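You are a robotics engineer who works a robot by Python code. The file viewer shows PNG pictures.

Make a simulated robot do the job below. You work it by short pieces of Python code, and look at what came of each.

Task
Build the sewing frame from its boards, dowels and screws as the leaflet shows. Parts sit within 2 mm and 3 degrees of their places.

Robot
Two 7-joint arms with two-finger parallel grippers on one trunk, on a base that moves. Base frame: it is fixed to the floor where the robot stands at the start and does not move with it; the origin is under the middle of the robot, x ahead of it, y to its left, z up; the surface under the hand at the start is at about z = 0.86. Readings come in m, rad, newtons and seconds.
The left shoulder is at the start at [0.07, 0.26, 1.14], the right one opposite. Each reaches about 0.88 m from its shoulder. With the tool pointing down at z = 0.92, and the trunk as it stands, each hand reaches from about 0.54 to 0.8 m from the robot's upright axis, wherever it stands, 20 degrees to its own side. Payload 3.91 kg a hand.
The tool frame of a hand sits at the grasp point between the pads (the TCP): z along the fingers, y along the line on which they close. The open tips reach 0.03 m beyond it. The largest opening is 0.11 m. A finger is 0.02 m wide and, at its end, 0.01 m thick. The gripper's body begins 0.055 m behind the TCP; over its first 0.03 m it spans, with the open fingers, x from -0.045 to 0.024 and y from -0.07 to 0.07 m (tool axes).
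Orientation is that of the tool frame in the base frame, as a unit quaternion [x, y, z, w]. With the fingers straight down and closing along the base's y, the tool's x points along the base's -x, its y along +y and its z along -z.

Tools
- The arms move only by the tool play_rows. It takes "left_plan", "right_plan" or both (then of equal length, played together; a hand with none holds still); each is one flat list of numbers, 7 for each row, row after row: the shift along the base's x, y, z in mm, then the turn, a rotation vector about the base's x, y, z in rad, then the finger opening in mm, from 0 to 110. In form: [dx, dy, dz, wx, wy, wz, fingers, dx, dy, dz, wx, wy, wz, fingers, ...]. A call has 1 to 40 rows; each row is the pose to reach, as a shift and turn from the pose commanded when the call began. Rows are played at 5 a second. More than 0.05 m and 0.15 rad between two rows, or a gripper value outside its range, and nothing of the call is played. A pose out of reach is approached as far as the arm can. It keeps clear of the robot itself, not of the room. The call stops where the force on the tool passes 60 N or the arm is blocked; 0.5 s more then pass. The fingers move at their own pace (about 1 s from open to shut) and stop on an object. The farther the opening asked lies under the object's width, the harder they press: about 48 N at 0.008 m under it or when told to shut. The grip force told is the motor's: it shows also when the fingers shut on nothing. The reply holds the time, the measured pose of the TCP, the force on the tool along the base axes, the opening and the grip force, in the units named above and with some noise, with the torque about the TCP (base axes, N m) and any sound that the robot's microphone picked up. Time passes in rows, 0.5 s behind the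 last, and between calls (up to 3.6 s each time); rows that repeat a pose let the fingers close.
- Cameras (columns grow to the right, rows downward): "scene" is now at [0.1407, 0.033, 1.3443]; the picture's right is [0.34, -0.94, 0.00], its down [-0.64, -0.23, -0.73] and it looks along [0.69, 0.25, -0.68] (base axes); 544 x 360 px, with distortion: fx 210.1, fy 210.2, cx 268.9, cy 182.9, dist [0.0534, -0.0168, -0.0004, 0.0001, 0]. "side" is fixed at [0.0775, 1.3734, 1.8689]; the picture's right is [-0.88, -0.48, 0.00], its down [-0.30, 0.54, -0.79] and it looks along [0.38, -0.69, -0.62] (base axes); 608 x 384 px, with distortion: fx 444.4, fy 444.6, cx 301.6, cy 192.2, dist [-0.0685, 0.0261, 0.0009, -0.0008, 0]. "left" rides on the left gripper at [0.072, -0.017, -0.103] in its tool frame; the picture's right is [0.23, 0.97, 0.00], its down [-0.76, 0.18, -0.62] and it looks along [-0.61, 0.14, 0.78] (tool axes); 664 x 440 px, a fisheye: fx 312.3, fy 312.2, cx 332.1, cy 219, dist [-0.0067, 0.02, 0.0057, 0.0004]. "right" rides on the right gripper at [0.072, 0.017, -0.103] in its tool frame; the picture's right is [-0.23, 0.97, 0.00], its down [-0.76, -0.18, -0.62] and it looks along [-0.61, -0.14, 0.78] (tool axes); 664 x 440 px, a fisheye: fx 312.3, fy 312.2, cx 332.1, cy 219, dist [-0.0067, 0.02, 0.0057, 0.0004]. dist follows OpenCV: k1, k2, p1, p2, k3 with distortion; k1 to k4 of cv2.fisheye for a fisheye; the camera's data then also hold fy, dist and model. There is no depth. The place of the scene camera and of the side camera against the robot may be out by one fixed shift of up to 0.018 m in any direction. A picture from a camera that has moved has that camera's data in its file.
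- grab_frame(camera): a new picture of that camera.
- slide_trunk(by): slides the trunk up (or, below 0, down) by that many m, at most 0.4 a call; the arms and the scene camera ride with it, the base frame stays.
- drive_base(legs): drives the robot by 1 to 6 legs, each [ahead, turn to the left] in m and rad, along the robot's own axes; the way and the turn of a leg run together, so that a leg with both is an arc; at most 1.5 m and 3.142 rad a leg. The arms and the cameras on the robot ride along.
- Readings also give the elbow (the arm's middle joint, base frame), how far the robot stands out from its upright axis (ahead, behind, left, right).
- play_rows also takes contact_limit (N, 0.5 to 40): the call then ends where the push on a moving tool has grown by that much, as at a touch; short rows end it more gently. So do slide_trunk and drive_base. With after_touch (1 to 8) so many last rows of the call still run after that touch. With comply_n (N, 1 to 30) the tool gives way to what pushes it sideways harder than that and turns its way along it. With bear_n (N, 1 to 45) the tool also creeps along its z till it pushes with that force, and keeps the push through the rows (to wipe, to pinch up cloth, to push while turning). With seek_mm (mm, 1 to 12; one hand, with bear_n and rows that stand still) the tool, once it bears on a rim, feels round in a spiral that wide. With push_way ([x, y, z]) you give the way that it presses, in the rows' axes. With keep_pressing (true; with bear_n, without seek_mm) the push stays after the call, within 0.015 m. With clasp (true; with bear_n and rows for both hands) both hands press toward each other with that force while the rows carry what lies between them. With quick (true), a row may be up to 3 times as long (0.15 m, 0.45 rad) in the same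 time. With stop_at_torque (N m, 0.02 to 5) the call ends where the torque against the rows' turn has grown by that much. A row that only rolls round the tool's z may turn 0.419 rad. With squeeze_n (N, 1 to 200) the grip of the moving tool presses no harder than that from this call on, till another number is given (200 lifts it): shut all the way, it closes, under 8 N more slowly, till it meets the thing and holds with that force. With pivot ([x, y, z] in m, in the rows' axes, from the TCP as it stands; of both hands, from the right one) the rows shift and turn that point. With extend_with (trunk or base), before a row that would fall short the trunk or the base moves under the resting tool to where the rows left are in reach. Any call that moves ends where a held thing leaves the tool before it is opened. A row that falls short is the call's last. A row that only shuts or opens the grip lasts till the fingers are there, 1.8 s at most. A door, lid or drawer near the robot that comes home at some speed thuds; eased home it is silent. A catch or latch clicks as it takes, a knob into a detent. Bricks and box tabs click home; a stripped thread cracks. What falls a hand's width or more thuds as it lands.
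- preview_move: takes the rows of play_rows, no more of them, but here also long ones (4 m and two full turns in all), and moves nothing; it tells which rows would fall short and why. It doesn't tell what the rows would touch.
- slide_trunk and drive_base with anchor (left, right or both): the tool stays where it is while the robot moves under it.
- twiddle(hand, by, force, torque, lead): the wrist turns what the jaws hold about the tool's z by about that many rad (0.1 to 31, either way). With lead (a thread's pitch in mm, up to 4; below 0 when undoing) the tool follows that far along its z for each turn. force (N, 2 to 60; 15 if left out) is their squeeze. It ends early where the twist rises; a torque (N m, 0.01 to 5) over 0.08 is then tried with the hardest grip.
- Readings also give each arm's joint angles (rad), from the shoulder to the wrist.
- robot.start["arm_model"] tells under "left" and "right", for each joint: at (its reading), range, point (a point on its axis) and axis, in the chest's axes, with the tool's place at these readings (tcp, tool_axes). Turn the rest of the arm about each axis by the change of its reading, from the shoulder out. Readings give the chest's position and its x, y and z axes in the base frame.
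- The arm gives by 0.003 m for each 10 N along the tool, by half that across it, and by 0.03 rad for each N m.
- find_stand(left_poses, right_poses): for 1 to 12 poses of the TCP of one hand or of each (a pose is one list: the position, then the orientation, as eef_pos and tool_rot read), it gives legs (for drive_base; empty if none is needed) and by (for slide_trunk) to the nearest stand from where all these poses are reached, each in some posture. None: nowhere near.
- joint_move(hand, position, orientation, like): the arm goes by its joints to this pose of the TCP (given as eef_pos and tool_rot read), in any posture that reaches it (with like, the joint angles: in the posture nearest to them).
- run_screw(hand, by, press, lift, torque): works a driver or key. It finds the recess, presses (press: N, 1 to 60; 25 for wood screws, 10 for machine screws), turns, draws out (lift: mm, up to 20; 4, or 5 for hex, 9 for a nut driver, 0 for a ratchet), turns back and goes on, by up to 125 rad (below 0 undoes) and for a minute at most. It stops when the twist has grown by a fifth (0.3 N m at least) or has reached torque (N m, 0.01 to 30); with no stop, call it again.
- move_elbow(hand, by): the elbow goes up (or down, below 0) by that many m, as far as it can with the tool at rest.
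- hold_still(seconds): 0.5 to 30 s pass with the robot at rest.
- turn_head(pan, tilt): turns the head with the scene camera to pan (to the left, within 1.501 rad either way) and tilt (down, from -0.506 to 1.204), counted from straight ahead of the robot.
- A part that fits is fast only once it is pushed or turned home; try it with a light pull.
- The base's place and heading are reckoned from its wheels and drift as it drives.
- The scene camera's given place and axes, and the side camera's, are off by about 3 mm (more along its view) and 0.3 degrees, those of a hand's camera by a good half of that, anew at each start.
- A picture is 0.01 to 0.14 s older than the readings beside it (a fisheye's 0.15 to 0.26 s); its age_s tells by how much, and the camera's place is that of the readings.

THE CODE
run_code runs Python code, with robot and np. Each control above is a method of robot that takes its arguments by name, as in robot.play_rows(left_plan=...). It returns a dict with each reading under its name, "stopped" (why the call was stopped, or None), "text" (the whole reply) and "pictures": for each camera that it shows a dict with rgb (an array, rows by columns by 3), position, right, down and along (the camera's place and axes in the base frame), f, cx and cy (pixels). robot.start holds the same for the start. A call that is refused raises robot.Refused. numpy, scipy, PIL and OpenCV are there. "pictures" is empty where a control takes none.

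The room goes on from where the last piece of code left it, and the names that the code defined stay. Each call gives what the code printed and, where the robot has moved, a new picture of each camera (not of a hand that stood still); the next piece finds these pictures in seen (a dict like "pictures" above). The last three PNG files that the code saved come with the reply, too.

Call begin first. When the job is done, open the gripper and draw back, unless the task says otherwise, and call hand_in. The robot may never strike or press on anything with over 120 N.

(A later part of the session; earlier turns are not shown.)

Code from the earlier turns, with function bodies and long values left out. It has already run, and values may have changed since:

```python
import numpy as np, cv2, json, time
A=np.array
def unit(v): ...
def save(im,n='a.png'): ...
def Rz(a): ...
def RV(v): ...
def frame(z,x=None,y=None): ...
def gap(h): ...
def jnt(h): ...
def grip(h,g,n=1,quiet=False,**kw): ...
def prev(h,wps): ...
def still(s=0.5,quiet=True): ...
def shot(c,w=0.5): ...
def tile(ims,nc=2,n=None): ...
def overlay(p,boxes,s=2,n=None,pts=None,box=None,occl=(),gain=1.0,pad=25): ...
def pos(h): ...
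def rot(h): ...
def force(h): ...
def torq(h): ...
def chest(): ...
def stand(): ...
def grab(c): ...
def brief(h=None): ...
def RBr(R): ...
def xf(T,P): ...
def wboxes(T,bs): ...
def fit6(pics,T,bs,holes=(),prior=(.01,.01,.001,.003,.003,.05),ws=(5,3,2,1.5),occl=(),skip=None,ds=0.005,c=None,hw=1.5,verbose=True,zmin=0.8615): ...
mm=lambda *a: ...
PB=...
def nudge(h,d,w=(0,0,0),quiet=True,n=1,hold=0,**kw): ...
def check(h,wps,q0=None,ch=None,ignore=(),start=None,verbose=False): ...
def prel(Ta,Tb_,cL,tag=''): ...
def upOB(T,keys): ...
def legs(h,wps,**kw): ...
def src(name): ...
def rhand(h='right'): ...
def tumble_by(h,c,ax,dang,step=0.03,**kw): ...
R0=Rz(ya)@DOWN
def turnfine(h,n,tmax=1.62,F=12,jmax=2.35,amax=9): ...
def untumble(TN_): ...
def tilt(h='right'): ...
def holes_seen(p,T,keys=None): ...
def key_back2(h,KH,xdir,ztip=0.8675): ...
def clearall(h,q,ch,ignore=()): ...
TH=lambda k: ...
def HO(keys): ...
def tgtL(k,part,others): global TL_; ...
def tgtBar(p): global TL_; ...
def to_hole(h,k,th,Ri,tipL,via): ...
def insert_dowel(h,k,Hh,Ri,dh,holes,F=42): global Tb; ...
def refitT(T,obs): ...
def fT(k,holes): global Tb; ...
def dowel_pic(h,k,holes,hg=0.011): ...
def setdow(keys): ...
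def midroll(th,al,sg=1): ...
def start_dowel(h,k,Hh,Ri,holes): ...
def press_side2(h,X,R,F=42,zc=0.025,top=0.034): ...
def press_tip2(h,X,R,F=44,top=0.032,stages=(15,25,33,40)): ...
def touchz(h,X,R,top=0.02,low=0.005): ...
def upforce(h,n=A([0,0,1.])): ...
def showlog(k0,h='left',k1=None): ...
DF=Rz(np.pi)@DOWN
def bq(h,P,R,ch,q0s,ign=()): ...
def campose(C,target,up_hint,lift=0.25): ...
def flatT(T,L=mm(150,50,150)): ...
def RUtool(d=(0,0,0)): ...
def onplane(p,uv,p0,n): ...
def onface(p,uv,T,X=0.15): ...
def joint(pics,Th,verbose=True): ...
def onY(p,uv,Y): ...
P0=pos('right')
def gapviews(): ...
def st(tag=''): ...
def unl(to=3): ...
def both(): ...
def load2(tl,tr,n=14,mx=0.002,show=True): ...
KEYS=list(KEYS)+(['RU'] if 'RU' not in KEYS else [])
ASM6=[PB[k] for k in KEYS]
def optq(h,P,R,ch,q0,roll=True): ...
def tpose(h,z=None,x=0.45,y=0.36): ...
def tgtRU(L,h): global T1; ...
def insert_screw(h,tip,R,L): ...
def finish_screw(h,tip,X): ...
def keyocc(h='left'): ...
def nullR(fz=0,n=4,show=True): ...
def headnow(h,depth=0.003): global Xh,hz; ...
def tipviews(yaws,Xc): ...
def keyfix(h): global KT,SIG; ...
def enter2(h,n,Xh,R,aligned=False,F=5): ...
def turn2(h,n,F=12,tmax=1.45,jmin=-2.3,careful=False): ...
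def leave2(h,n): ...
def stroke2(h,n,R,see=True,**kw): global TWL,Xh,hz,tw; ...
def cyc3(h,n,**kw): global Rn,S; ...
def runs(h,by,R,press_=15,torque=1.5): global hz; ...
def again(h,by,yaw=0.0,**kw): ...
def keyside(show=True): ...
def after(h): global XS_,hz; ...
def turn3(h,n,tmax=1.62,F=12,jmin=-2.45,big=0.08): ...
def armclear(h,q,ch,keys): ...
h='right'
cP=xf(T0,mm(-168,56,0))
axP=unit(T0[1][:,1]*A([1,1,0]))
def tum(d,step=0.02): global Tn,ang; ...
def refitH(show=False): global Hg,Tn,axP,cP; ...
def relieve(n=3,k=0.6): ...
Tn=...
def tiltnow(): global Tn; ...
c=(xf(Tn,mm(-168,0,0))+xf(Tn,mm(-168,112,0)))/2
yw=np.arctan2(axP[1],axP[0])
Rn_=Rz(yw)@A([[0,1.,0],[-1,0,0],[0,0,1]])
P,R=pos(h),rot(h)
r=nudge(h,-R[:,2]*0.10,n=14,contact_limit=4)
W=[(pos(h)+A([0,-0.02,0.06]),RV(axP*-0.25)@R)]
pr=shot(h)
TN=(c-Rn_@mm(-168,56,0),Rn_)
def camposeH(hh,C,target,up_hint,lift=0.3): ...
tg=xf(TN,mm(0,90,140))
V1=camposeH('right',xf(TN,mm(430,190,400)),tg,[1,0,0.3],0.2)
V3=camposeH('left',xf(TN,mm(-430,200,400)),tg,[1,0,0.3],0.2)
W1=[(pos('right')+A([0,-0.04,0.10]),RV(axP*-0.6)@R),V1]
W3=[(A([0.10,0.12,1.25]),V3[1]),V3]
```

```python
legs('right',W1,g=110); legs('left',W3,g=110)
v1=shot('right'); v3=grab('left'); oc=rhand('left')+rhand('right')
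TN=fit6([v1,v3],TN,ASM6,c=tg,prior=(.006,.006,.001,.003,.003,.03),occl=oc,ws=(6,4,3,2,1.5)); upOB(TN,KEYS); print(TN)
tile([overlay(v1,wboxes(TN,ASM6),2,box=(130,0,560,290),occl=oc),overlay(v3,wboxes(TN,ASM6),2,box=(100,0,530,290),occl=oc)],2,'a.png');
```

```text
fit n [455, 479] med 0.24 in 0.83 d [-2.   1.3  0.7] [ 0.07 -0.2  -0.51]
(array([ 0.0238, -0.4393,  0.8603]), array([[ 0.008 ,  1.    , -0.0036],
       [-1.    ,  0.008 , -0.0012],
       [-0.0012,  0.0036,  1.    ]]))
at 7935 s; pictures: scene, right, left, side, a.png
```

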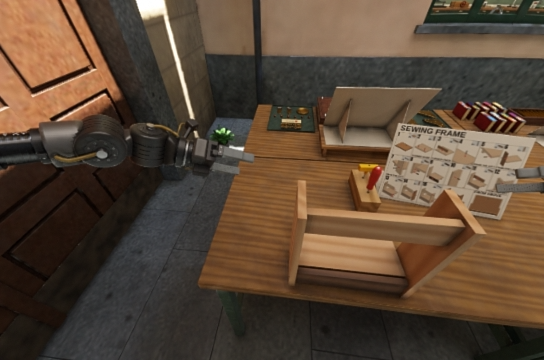

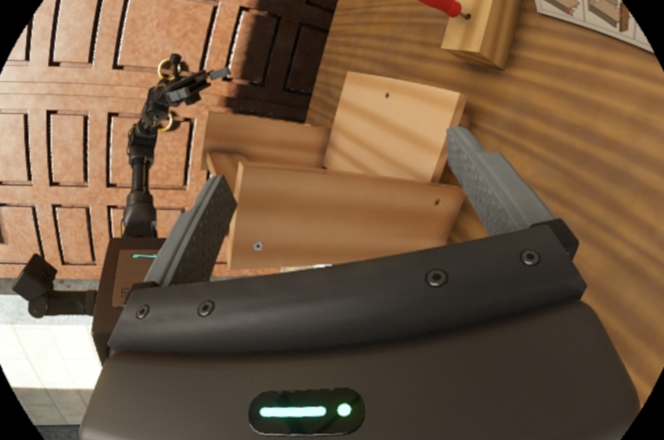

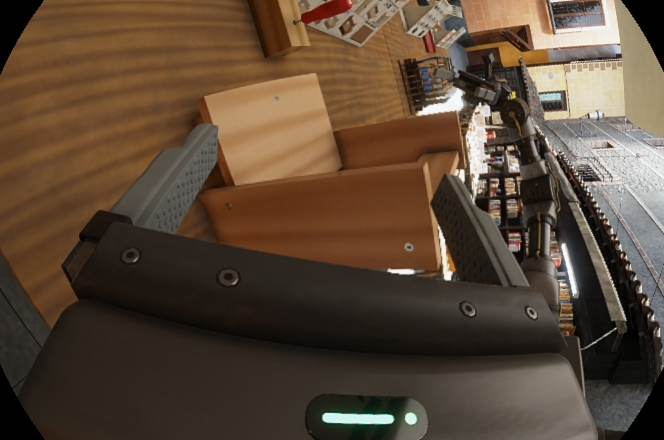

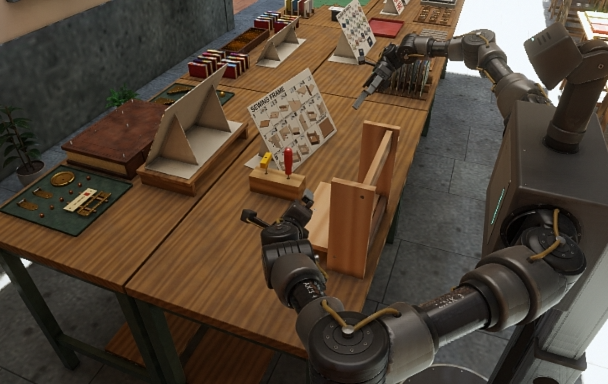

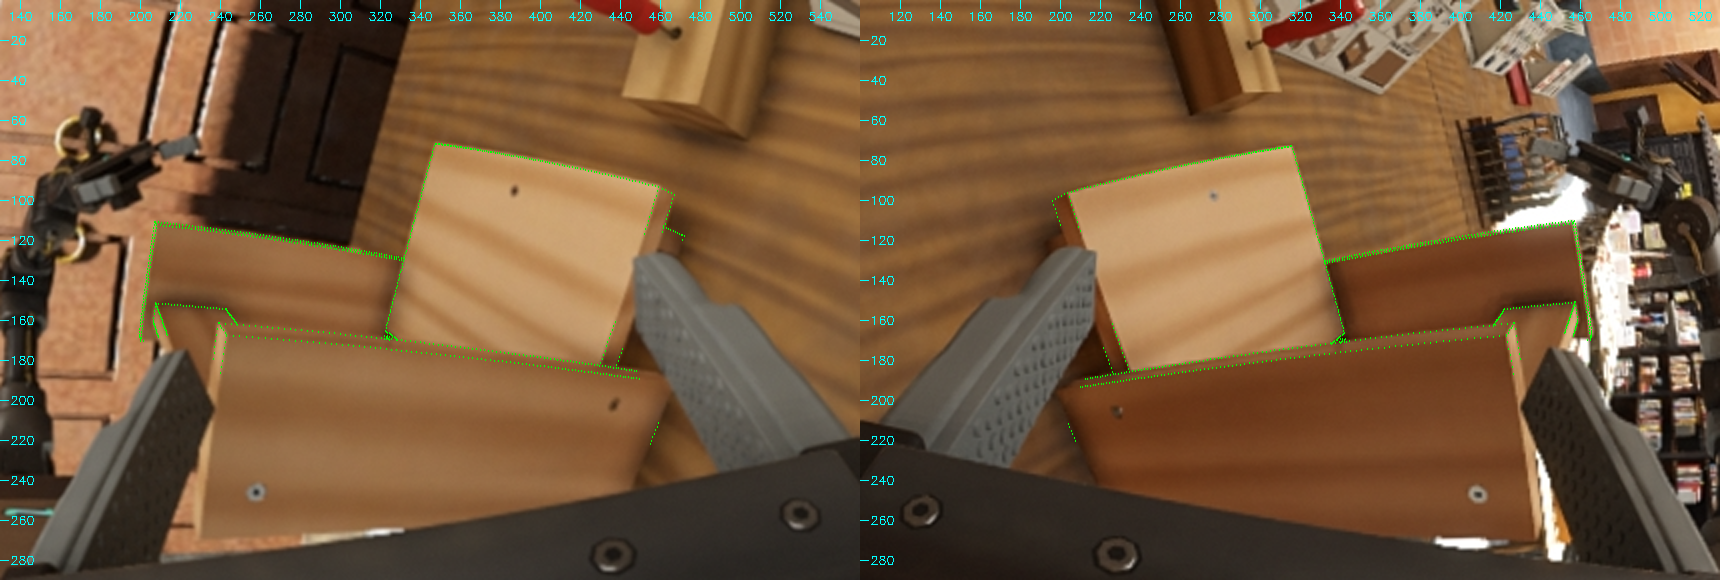

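```python
for n in ['legs','check','tpose','fit6','prel','shot','grab','drive','brief']:
    try:
        print(src(n))
    except Exception as e:
        print(n,e)
print(pos('left'),pos('right'))
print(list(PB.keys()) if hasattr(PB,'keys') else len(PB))
```

```text
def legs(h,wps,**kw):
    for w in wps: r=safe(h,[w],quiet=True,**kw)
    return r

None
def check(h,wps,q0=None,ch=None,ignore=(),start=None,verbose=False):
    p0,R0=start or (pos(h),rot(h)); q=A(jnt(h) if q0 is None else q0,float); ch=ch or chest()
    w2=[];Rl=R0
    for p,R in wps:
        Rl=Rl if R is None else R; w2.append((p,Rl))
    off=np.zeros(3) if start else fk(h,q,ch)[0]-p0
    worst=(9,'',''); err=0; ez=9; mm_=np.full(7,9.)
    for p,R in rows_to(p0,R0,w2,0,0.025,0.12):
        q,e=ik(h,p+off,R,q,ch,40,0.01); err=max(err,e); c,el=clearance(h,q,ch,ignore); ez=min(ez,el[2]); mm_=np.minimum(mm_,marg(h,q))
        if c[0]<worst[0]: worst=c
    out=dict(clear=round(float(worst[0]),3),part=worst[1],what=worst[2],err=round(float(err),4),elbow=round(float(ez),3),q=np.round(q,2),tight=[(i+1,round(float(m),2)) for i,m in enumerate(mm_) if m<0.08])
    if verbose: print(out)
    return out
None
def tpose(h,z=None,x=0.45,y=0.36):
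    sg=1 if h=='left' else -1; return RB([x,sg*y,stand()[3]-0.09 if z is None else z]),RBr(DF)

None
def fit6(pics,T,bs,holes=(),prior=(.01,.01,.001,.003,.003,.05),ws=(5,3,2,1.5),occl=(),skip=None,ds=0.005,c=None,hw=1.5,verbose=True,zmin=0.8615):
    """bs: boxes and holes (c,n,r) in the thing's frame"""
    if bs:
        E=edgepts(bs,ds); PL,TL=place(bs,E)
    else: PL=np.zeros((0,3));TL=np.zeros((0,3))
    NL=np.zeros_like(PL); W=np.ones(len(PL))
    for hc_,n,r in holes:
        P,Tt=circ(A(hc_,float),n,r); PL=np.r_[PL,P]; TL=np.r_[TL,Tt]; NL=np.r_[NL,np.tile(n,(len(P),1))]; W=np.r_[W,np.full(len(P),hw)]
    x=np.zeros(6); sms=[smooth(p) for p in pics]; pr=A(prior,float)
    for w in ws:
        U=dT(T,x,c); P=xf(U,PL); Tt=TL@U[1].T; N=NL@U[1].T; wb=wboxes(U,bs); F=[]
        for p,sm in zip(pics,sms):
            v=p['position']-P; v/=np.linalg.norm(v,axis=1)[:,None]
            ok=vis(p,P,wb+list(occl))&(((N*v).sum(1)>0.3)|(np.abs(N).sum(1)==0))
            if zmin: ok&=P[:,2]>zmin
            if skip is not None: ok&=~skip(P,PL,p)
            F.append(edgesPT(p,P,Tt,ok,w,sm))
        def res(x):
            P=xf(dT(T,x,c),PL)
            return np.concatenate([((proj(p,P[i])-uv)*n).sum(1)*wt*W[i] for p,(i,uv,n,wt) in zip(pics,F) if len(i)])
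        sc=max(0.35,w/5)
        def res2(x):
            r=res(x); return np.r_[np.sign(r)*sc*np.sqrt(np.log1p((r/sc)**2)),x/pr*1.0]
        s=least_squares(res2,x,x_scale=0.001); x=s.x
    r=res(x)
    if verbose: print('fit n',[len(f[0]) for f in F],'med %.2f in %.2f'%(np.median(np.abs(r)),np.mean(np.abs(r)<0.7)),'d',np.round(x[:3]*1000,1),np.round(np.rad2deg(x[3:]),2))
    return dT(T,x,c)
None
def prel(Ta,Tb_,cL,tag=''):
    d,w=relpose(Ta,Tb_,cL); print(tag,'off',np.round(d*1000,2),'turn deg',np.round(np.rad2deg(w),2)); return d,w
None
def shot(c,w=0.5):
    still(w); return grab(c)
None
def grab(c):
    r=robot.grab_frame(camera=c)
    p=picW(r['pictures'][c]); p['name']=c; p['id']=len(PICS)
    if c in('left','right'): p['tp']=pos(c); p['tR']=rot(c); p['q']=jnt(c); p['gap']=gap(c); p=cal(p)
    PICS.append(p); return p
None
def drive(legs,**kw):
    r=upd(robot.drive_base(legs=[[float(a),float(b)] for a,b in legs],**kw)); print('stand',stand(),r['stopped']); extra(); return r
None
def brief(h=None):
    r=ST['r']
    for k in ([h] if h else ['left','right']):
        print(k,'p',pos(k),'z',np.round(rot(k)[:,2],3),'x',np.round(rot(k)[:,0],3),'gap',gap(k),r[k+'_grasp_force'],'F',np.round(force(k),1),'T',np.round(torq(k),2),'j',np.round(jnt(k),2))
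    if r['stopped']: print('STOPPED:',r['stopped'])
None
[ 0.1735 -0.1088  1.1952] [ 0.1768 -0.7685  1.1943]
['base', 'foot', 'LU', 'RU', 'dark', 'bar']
at 7935 s; pictures: none, as the robot has not moved
```

```python
print(src('relpose'))
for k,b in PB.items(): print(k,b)
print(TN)
allw=wboxes(TN,list(PB.values())) 
fits={}
for k in PB:
    oc=wboxes(TN,[PB[j] for j in PB if j!=k])
    try:
        fits[k]=fit6([v1,v3],TN,[PB[k]],prior=(.003,.003,.003,.03,.03,.03),ws=(3,2,1.5),occl=oc)
    except Exception as e: print(k,'err',e)
```

```text
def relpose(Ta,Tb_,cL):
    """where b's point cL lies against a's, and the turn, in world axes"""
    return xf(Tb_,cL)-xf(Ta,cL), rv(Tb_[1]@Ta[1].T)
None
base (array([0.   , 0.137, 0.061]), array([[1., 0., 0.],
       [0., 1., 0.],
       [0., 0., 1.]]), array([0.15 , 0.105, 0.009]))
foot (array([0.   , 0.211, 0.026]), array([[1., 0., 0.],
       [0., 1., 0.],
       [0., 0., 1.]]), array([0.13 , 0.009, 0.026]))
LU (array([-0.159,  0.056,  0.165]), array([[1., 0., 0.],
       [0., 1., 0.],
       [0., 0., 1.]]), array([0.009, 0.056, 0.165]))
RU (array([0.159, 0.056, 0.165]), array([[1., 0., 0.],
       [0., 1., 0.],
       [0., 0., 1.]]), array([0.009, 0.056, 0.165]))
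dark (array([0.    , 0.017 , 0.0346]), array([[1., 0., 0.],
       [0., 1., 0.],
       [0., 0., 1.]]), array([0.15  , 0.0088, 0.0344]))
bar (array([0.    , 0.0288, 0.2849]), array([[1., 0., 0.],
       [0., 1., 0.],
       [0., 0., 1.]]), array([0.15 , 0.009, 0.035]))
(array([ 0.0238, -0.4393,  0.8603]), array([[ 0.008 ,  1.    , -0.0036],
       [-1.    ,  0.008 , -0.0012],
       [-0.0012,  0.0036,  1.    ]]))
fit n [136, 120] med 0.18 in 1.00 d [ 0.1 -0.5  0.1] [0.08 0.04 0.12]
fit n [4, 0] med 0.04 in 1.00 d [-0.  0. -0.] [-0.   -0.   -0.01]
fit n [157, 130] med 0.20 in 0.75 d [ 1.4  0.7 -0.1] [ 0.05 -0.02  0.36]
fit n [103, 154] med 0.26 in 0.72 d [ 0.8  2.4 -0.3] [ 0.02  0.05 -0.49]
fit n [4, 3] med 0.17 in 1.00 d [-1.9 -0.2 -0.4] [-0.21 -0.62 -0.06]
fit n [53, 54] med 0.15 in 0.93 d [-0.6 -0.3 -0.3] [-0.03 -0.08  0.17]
at 7935 s; pictures: none, as the robot has not moved
```

```python
for k in PB:
    prel(fits['base'],fits[k],PB[k][0],k)
print(src('overlay'));print(src('tile'));print(src('save'));print(src('camposeH'))
sc_=grab('scene'); sd_=grab('side')
from PIL import Image
def up(a,f=2): return np.array(Image.fromarray(a).resize((a.shape[1]*f,a.shape[0]*f),Image.LANCZOS))
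Image.fromarray(up(sc_['rgb'])).save('a.png')
Image.fromarray(np.concatenate([v1['rgb'],v3['rgb']],1)).save('b.png')
Image.fromarray(up(sd_['rgb'])).save('c.png')
print(stand())
```

```text
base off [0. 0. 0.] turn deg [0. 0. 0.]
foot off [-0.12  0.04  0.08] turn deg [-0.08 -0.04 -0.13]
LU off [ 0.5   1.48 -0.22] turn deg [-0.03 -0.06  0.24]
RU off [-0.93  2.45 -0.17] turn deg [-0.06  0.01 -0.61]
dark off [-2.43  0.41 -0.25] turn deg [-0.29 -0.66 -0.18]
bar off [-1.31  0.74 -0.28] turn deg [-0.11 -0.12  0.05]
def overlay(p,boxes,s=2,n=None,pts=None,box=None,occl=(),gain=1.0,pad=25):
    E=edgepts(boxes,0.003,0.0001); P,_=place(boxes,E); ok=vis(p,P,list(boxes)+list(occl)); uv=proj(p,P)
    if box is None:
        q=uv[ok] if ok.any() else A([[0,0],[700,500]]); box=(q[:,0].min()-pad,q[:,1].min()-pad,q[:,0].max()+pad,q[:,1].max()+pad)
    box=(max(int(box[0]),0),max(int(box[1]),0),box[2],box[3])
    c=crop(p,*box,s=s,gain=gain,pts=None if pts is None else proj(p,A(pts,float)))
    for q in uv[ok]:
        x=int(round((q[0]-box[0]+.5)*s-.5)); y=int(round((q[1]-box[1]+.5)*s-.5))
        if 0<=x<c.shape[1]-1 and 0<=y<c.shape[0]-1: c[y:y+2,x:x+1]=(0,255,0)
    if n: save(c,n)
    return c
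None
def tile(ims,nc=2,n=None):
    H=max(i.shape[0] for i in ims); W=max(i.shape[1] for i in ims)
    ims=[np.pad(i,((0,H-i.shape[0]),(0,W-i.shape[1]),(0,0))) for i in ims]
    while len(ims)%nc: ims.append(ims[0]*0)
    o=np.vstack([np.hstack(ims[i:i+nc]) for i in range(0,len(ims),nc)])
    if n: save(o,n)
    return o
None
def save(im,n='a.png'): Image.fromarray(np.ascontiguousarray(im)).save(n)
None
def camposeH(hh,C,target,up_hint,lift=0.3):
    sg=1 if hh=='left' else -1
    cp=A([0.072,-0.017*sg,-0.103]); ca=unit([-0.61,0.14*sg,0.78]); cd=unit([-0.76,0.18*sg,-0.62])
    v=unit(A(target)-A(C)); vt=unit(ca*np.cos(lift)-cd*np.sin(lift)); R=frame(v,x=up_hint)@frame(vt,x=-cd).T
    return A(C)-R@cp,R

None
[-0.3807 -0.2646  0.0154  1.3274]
at 7935 s; pictures: a.png, b.png, c.png
```

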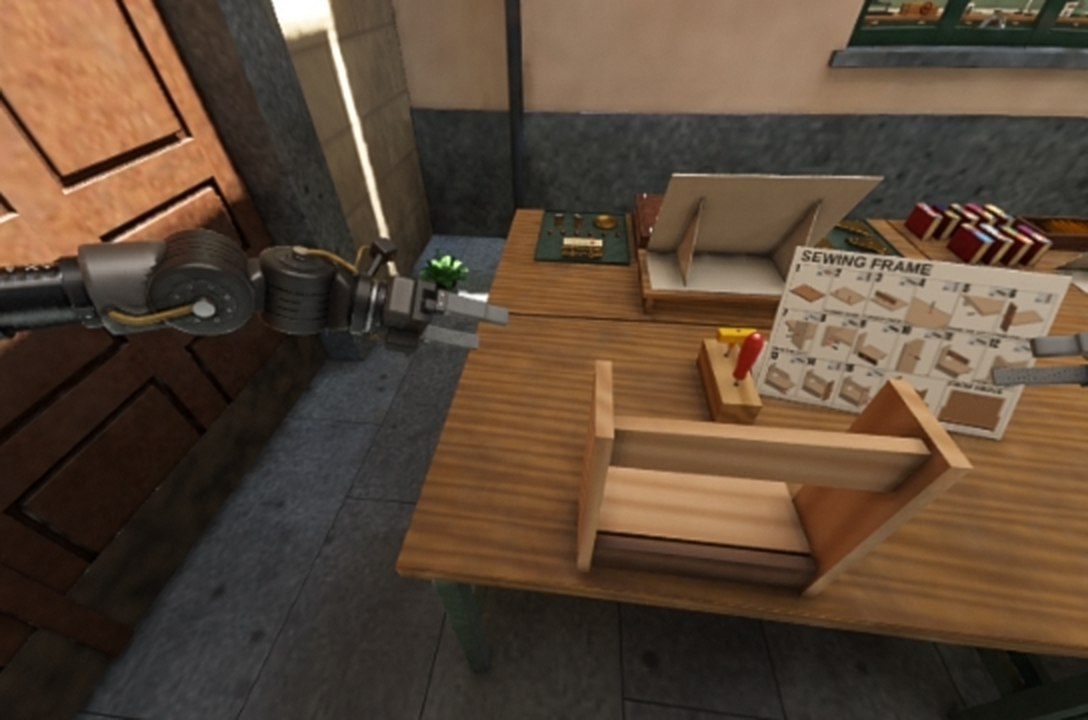

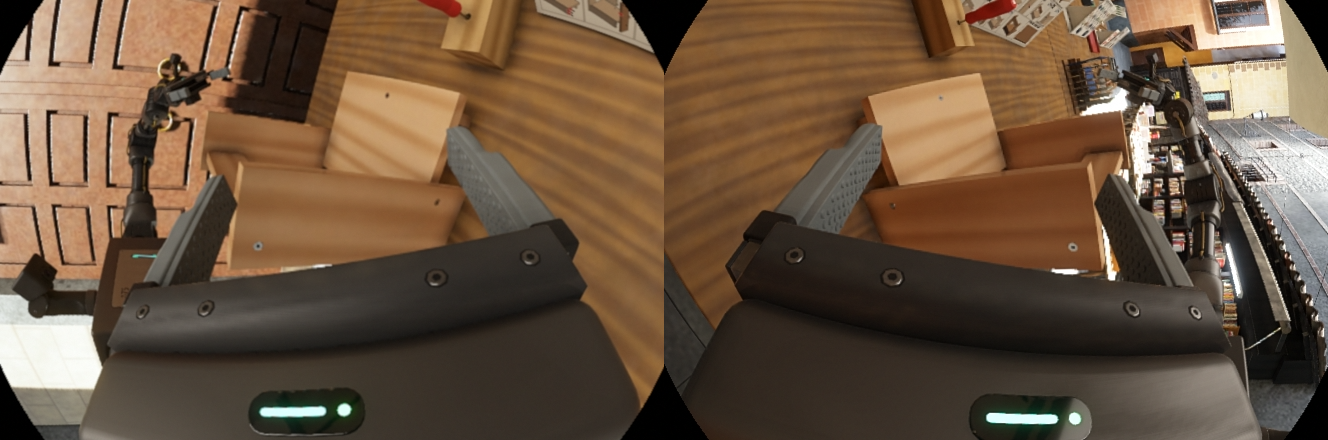

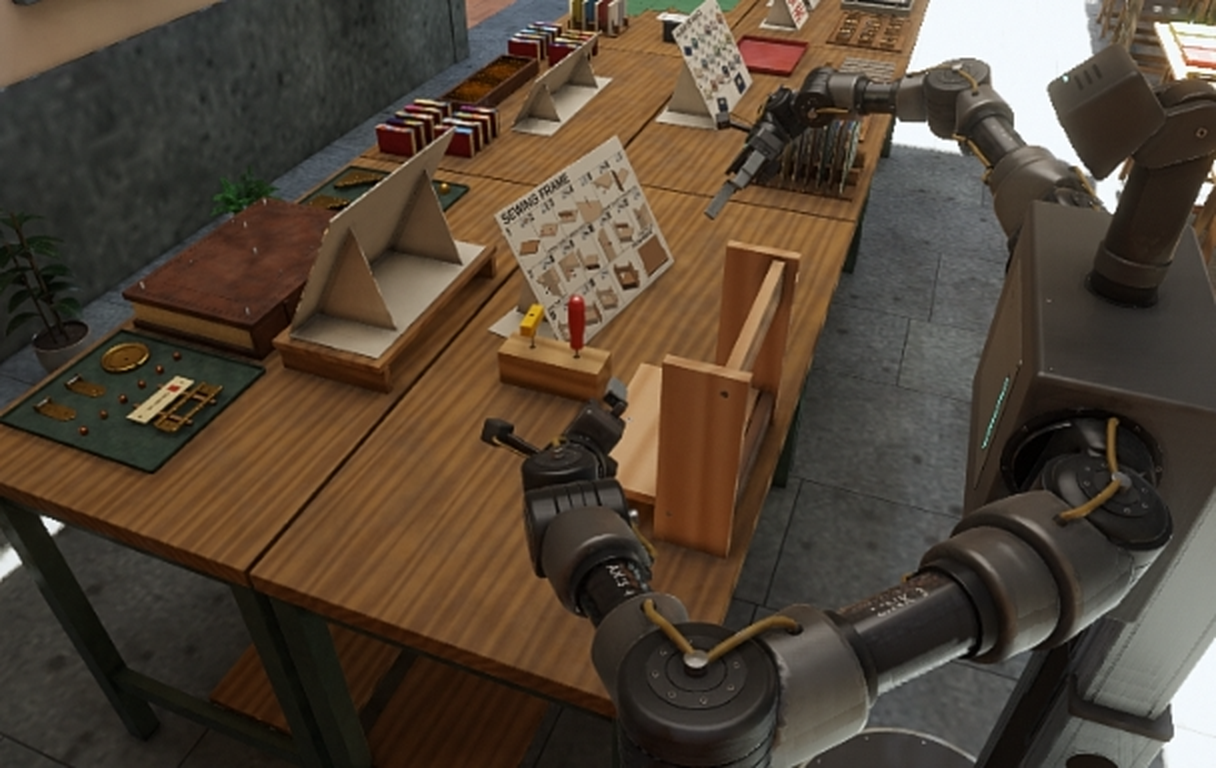

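```python
yL=xf(TN,A([-0.15,0.06,0.2]))[1]; yR=xf(TN,A([0.15,0.06,0.2]))[1]; print(yL,yR)
cands={}
for h,yj,sg in (('left',yL,1),('right',yR,-1)):
    for C in ([0.11,yj-sg*0.004,1.37],[0.14,yj-sg*0.004,1.37]):
        for uh in ([1,0,0],[0.7,-0.7*sg,0],[0,-sg,0]):
            P,R=camposeH(h,C,[0.08,yj,1.0],uh)
            mid=pos(h)+A([0,0,0.08])
            o=check(h,[(mid,rot(h)),(P,R)])
            print(h,C,uh,np.round(P,3),o)
            cands[(h,C[0],tuple(uh))]=(mid,P,R)
```

```text
-0.2891116855204402 -0.5891017780041391
left [0.11, np.float64(-0.2931116855204402), 1.37] [1, 0, 0] [ 0.069 -0.292  1.25 ] {'clear': 0.099, 'part': 'body', 'what': 'LU', 'err': 0.0, 'elbow': 1.359, 'q': array([ 2.34, -0.1 , -1.87,  1.86, -1.11,  0.36,  0.15]), 'tight': []}
left [0.11, np.float64(-0.2931116855204402), 1.37] [0.7, -0.7, 0] [ 0.078 -0.27   1.249] {'clear': 0.102, 'part': 'body', 'what': 'LU', 'err': 0.0, 'elbow': 1.359, 'q': array([ 2.28,  0.14, -1.9 ,  1.95, -0.88,  0.32, -0.66]), 'tight': []}
left [0.11, np.float64(-0.2931116855204402), 1.37] [0, -1, 0] [ 0.1   -0.261  1.248] {'clear': 0.108, 'part': 'body', 'what': 'LU', 'err': 0.0, 'elbow': 1.359, 'q': array([ 2.24,  0.19, -2.04,  1.77, -0.66,  0.62, -1.55]), 'tight': []}
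left [0.14, np.float64(-0.2931116855204402), 1.37] [1, 0, 0] [ 0.09  -0.292  1.254] {'clear': 0.107, 'part': 'body', 'what': 'LU', 'err': 0.0, 'elbow': 1.359, 'q': array([ 2.32, -0.1 , -1.9 ,  1.73, -1.11,  0.46,  0.03]), 'tight': []}
left [0.14, np.float64(-0.2931116855204402), 1.37] [0.7, -0.7, 0] [ 0.098 -0.27   1.252] {'clear': 0.109, 'part': 'body', 'what': 'LU', 'err': 0.0, 'elbow': 1.359, 'q': array([ 2.26,  0.13, -1.93,  1.83, -0.86,  0.45, -0.75]), 'tight': []}
left [0.14, np.float64(-0.2931116855204402), 1.37] [0, -1, 0] [ 0.12  -0.261  1.249] {'clear': 0.111, 'part': 'body', 'what': 'LU', 'err': 0.0, 'elbow': 1.359, 'q': array([ 2.23,  0.15, -2.1 ,  1.64, -0.63,  0.77, -1.59]), 'tight': []}
right [0.11, np.float64(-0.5851017780041391), 1.37] [1, 0, 0] [ 0.069 -0.586  1.25 ] {'clear': 0.1, 'part': 'body', 'what': 'RU', 'err': 0.0, 'elbow': 1.376, 'q': array([ 2.64,  0.77, -2.4 ,  2.3 , -1.06,  0.25, -0.42]), 'tight': [(3, 0.07)]}
right [0.11, np.float64(-0.5851017780041391), 1.37] [0.7, 0.7, 0] [ 0.078 -0.608  1.249] {'clear': 0.103, 'part': 'body', 'what': 'RU', 'err': 0.0, 'elbow': 1.376, 'q': array([ 2.68,  0.93, -2.51,  2.12, -0.95,  0.47, -1.43]), 'tight': [(3, 0.01)]}
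right [0.11, np.float64(-0.5851017780041391), 1.37] [0, 1, 0] [ 0.1   -0.617  1.248] {'clear': 0.11, 'part': 'body', 'what': 'RU', 'err': 0.0, 'elbow': 1.376, 'q': array([ 2.53,  0.82, -2.54,  1.82, -0.96,  0.83, -2.38]), 'tight': [(3, 0.01)]}
right [0.14, np.float64(-0.5851017780041391), 1.37] [1, 0, 0] [ 0.09  -0.586  1.254] {'clear': 0.108, 'part': 'body', 'what': 'RU', 'err': 0.0, 'elbow': 1.376, 'q': array([ 2.6 ,  0.71, -2.41,  2.16, -1.07,  0.36, -0.51]), 'tight': [(3, 0.07)]}
right [0.14, np.float64(-0.5851017780041391), 1.37] [0.7, 0.7, 0] [ 0.098 -0.608  1.252] {'clear': 0.11, 'part': 'body', 'what': 'RU', 'err': 0.0, 'elbow': 1.376, 'q': array([ 2.61,  0.85, -2.52,  1.99, -0.94,  0.58, -1.48]), 'tight': [(3, 0.01)]}
right [0.14, np.float64(-0.5851017780041391), 1.37] [0, 1, 0] [ 0.12  -0.617  1.249] {'clear': 0.112, 'part': 'body', 'what': 'RU', 'err': 0.0, 'elbow': 1.376, 'q': array([ 2.46,  0.74, -2.54,  1.67, -1.  ,  0.95, -2.45]), 'tight': [(3, 0.01)]}
at 7935 s; pictures: none, as the robot has not moved
```

```python
def topview(h,yj,sg,uh=(1,0,0),Cx=0.14,Cz=1.385):
    P,R=camposeH(h,[Cx,yj-sg*0.004,Cz],[0.08,yj,1.0],list(uh))
    mid=pos(h)+A([0,0,0.10]); 
    wps=[(mid,rot(h)),(P+A([0,0,0.03]),R),(P,R)]
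    o=check(h,wps); print(o)
    assert o['clear']>0.08 and o['err']<0.003
    legs(h,wps); brief(h)
    return shot(h,1.0)
tl=topview('left',yL,1)
wb=wboxes(TN,list(PB.values()))
save(up(tl['rgb']),'a.png')
```

```text
{'clear': 0.121, 'part': 'body', 'what': 'LU', 'err': 0.0, 'elbow': 1.362, 'q': array([ 2.35, -0.1 , -1.9 ,  1.71, -1.11,  0.5 ,  0.02]), 'tight': []}
left p [ 0.0881 -0.2939  1.2667] z [ 0.218  0.004 -0.976] x [ 0.95  -0.231  0.211] gap 0.1103 0.0 F [0.8 0.  0. ] T [-0.01  0.    0.  ] j [ 2.34 -0.1  -1.89  1.72 -1.11  0.49  0.02]
at 7941 s; pictures: scene, left, side, a.png
```

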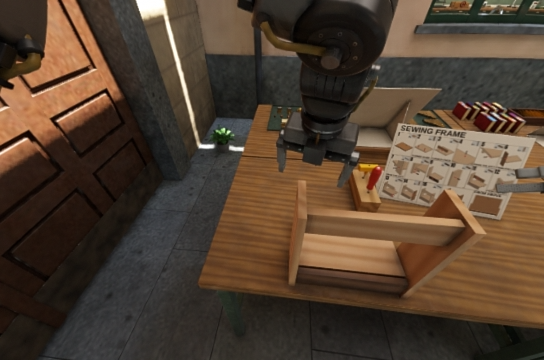

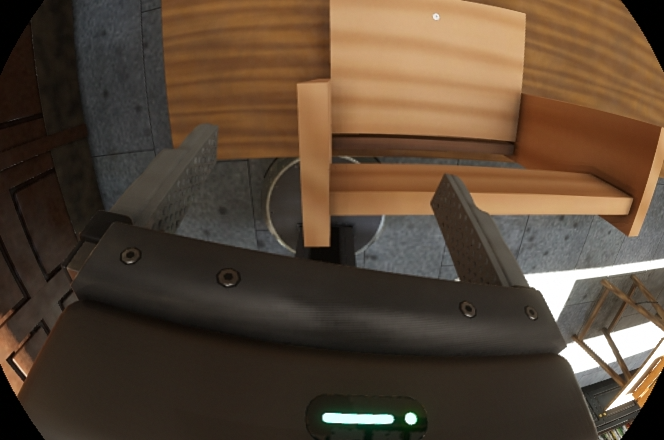

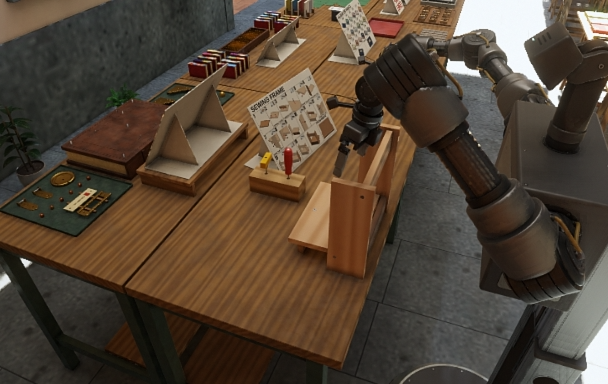

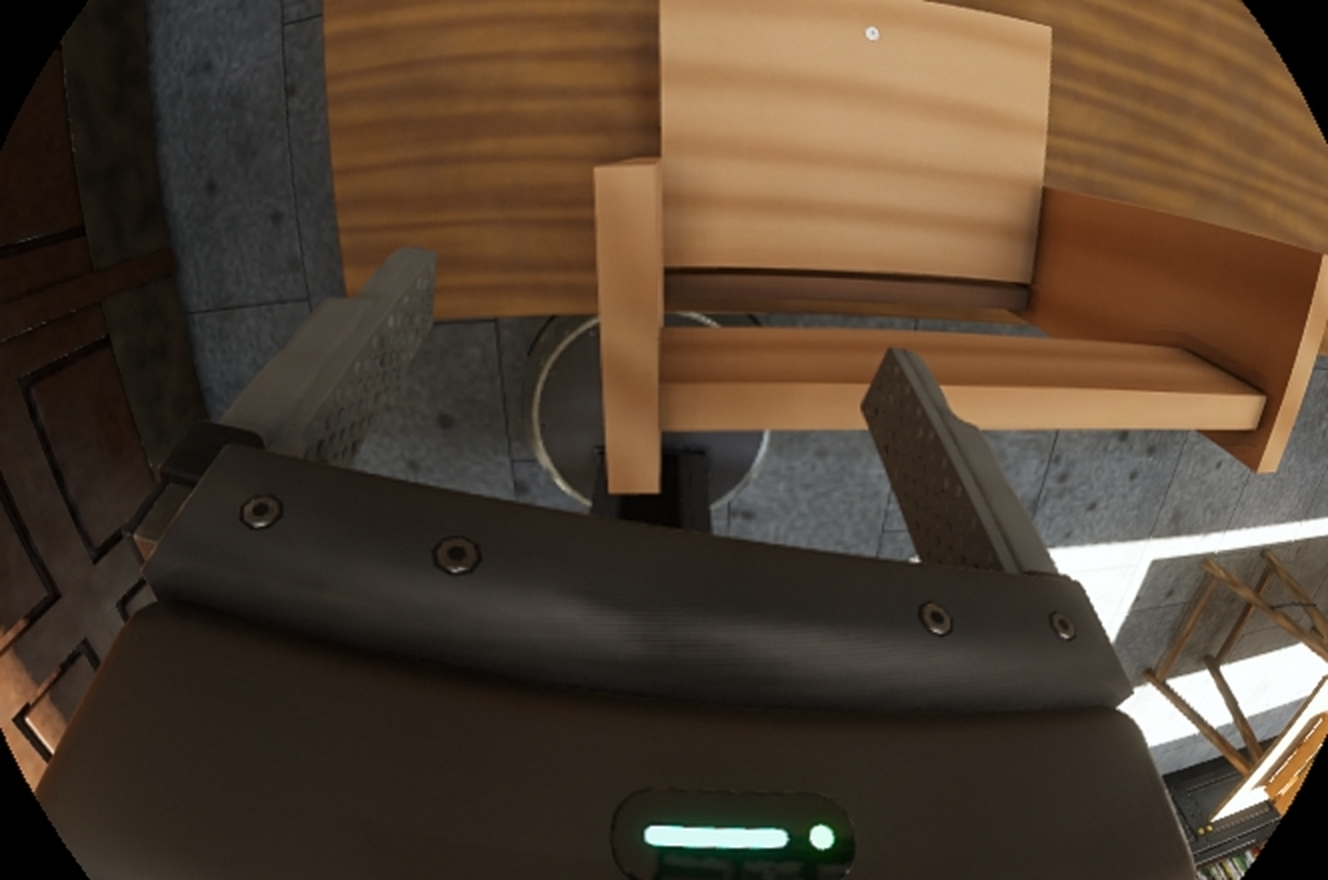

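```python
wps=[(pos('right')+A([-0.03,-0.08,0.08]),rot('right'))]
o=check('right',wps); print(o)
assert o['clear']>0.08 and o['err']<0.003
legs('right',wps); brief('right')
P0=pos('left').copy(); R0=rot('left').copy()
for dy in (-0.146,-0.292):
    print(check('left',[(P0+A([0,dy,0.0]),R0)]))
```

```text
{'clear': 0.211, 'part': 'body', 'what': 'RU', 'err': 0.0069, 'elbow': 1.376, 'q': array([ 2.19,  1.14, -2.56,  0.85, -0.53,  1.67, -1.32]), 'tight': [(3, 0.01)]}
Traceback (most recent call last):
  File "code573", line 3, in <module>
    assert o['clear']>0.08 and o['err']<0.003
           ^^^^^^^^^^^^^^^^^^^^^^^^^^^^^^^^^^
AssertionError
at 7941 s; pictures: none, as the robot has not moved
```

```python
print(src('safe'))
pr_=pos('right').copy(); Rr=rot('right').copy()
opts={}
for nm,wps in {'a':[(pr_+A([-0.08,-0.05,0.06]),Rr)],
               'b':[(pr_+A([-0.05,-0.03,0.10]),Rr),(A([0.03,-0.80,1.30]),RBr(DF))],
               'c':[(pr_+A([-0.05,-0.03,0.10]),Rr),(A([0.03,-0.80,1.32]),frame(unit([0.7,0,-0.7]),x=[0.7,0,0.7]))],
               'd':[(pr_+A([-0.05,-0.03,0.10]),Rr),(A([0.06,-0.82,1.30]),frame(unit([0.5,0.2,-0.8]),x=[0.7,0,0.7]))]}.items():
    opts[nm]=wps; print(nm,check('right',wps))
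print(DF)
P0=pos('left').copy(); R0=rot('left').copy()
for dy in (-0.146,-0.292):
    print(check('left',[(P0+A([0,dy,0.0]),R0)]))
```

```text
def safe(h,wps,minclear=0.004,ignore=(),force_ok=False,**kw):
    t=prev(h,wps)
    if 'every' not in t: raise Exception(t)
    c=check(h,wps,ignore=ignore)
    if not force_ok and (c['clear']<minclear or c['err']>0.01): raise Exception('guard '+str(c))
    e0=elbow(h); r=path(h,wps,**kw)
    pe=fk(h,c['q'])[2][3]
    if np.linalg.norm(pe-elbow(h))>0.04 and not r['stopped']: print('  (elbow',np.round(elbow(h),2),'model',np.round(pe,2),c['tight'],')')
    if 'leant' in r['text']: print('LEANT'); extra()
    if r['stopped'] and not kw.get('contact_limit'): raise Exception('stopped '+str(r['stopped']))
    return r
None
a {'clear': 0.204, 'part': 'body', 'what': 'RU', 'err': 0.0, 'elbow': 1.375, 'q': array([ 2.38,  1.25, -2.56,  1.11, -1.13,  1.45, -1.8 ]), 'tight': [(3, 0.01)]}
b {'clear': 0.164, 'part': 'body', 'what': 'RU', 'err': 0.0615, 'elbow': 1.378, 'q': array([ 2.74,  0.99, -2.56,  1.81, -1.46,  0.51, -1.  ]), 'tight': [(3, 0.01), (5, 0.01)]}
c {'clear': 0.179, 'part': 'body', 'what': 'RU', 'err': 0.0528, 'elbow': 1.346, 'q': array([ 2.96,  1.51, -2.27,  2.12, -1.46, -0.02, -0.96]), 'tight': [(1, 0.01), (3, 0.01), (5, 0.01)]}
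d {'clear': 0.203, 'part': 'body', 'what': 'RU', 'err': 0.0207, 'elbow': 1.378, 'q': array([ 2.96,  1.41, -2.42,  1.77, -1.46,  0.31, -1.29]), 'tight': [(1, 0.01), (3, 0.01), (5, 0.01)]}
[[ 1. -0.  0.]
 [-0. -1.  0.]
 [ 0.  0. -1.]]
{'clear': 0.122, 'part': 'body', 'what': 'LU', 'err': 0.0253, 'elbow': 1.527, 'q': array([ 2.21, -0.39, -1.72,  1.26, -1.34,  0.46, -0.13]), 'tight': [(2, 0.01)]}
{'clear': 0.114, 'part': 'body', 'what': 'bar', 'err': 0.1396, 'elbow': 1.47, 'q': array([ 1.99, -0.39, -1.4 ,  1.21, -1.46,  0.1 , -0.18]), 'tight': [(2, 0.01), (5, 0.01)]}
at 7941 s; pictures: none, as the robot has not moved
```

```python
P,R=camposeH('right',[0.14,yR+0.004,1.385],[0.08,yR,1.0],[1,0,0])
wps=[(pos('right')+A([0,0,0.09]),rot('right')),(P+A([0,0,0.01]),R),(P,R)]
o=check('right',wps); print(o); print(prev('right',wps))
if o['clear']>0.08 and o['err']<0.005:
    legs('right',wps); brief('right')
    tr=shot('right',1.0); save(up(tr['rgb']),'a.png')
```

```text
{'clear': 0.122, 'part': 'body', 'what': 'RU', 'err': 0.0, 'elbow': 1.378, 'q': array([ 2.64,  0.71, -2.41,  2.15, -1.07,  0.39, -0.52]), 'tight': [(3, 0.06)]}
every row is in reach
right p [ 0.0931 -0.5871  1.2681] z [ 0.222 -0.003 -0.975] x [0.949 0.232 0.215] gap 0.11 0.0 F [ 0.4 -0.4  0.9] T [0.01 0.01 0.02] j [ 2.5   0.79 -2.17  2.13 -1.27  0.36 -0.55]
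at 7947 s; pictures: scene, right, side, a.png
```

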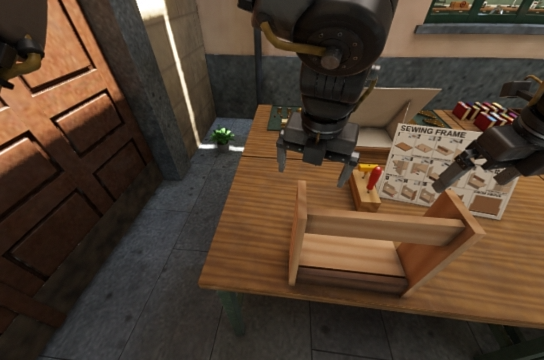

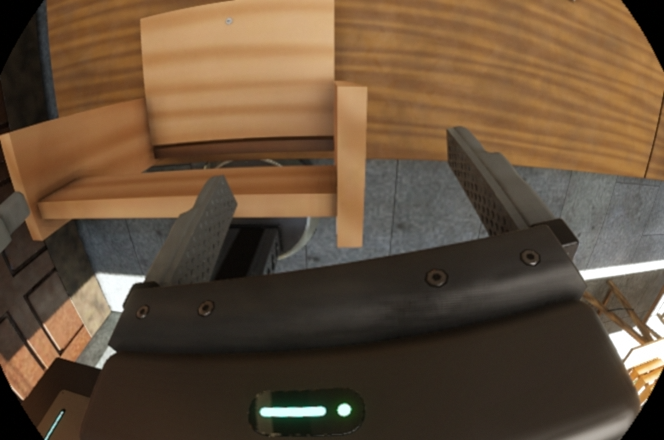

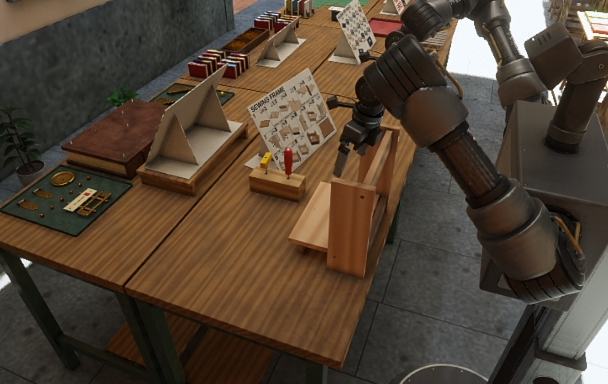

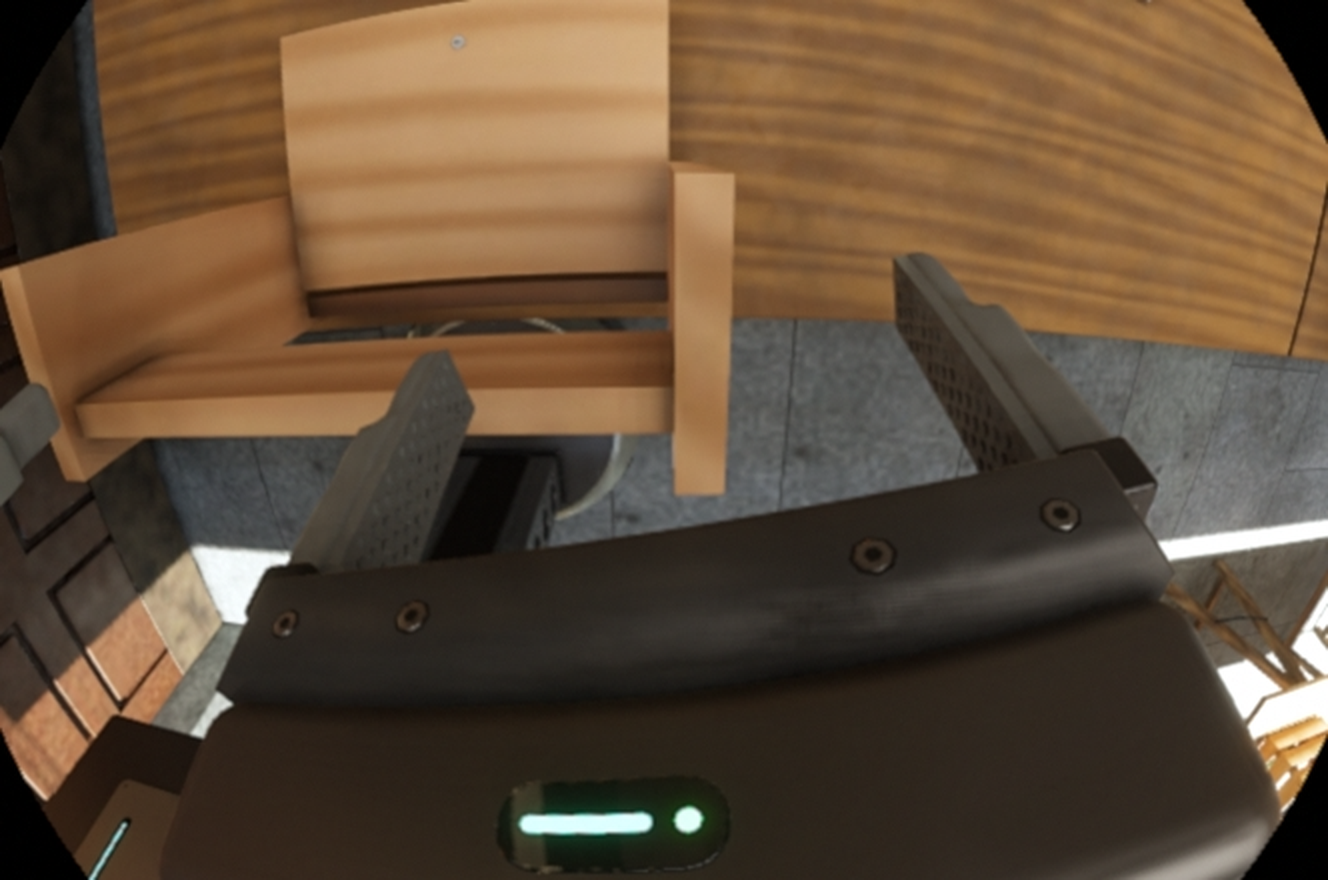

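```python
pics=[v1,v3,tl,tr]
TA=fit6(pics,TN,list(PB.values()),prior=(.004,.004,.002,.02,.02,.02),ws=(3,2,1.5))
fits={}
for k in PB:
    oc=wboxes(TA,[PB[j] for j in PB if j!=k])
    fits[k]=fit6(pics,TA,[PB[k]],prior=(.003,.003,.003,.03,.03,.03),ws=(3,2,1.5),occl=oc)
for k in PB: prel(TA,fits[k],PB[k][0],k)
ims=[]
for p in (tl,tr):
    Tp=fit6([p],TA,list(PB.values()),prior=(.004,.004,.002,.02,.02,.02),ws=(3,2,1.5))
    ims.append(overlay(p,wboxes(Tp,list(PB.values())),s=3,pad=10))
save(ims[0],'a.png'); save(ims[1],'b.png')
```

```text
fit n [449, 458, 877, 820] med 0.33 in 0.83 d [ 0.6 -0.4 -0.2] [-0.05 -0.02  0.11]
fit n [136, 136, 190, 170] med 0.19 in 0.97 d [-0.  -0.1 -0.2] [ 0.12 -0.03  0.03]
fit n [5, 0, 0, 0] med 0.10 in 1.00 d [-0.4  0.  -0. ] [-0.   -0.09 -0.25]
fit n [157, 129, 201, 168] med 0.22 in 0.87 d [ 1.5  0.3 -0.6] [ 0.15 -0.07  0.45]
fit n [99, 134, 170, 220] med 0.38 in 0.81 d [-2.  -3.5 -1. ] [-0.51  0.07  0.56]
fit n [5, 2, 127, 111] med 0.16 in 0.95 d [ 0.3 -0.3  1.6] [ 0.29  0.15 -0.16]
fit n [53, 56, 194, 178] med 0.36 in 0.75 d [1.4 0.4 0.7] [ 0.07 -0.19  0.05]
base off [-0.05 -0.17 -0.15] turn deg [ 0.12 -0.03  0.03]
foot off [-0.42 -0.89  0.33] turn deg [-0.   -0.09 -0.25]
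LU off [ 0.09  0.26 -0.11] turn deg [ 0.15 -0.07  0.45]
RU off [-0.26 -1.47  0.28] turn deg [-0.51  0.07  0.56]
dark off [ 0.36 -0.53  1.59] turn deg [ 0.29  0.15 -0.16]
bar off [0.43 0.01 0.74] turn deg [ 0.07 -0.19  0.05]
fit n [883] med 0.19 in 0.95 d [ 0.6 -0.3  0. ] [-0.04  0.02 -0.  ]
fit n [823] med 0.19 in 0.94 d [-0.1  0.5 -0.8] [ 0.08 -0.05 -0.04]
at 7947 s; pictures: a.png, b.png
```

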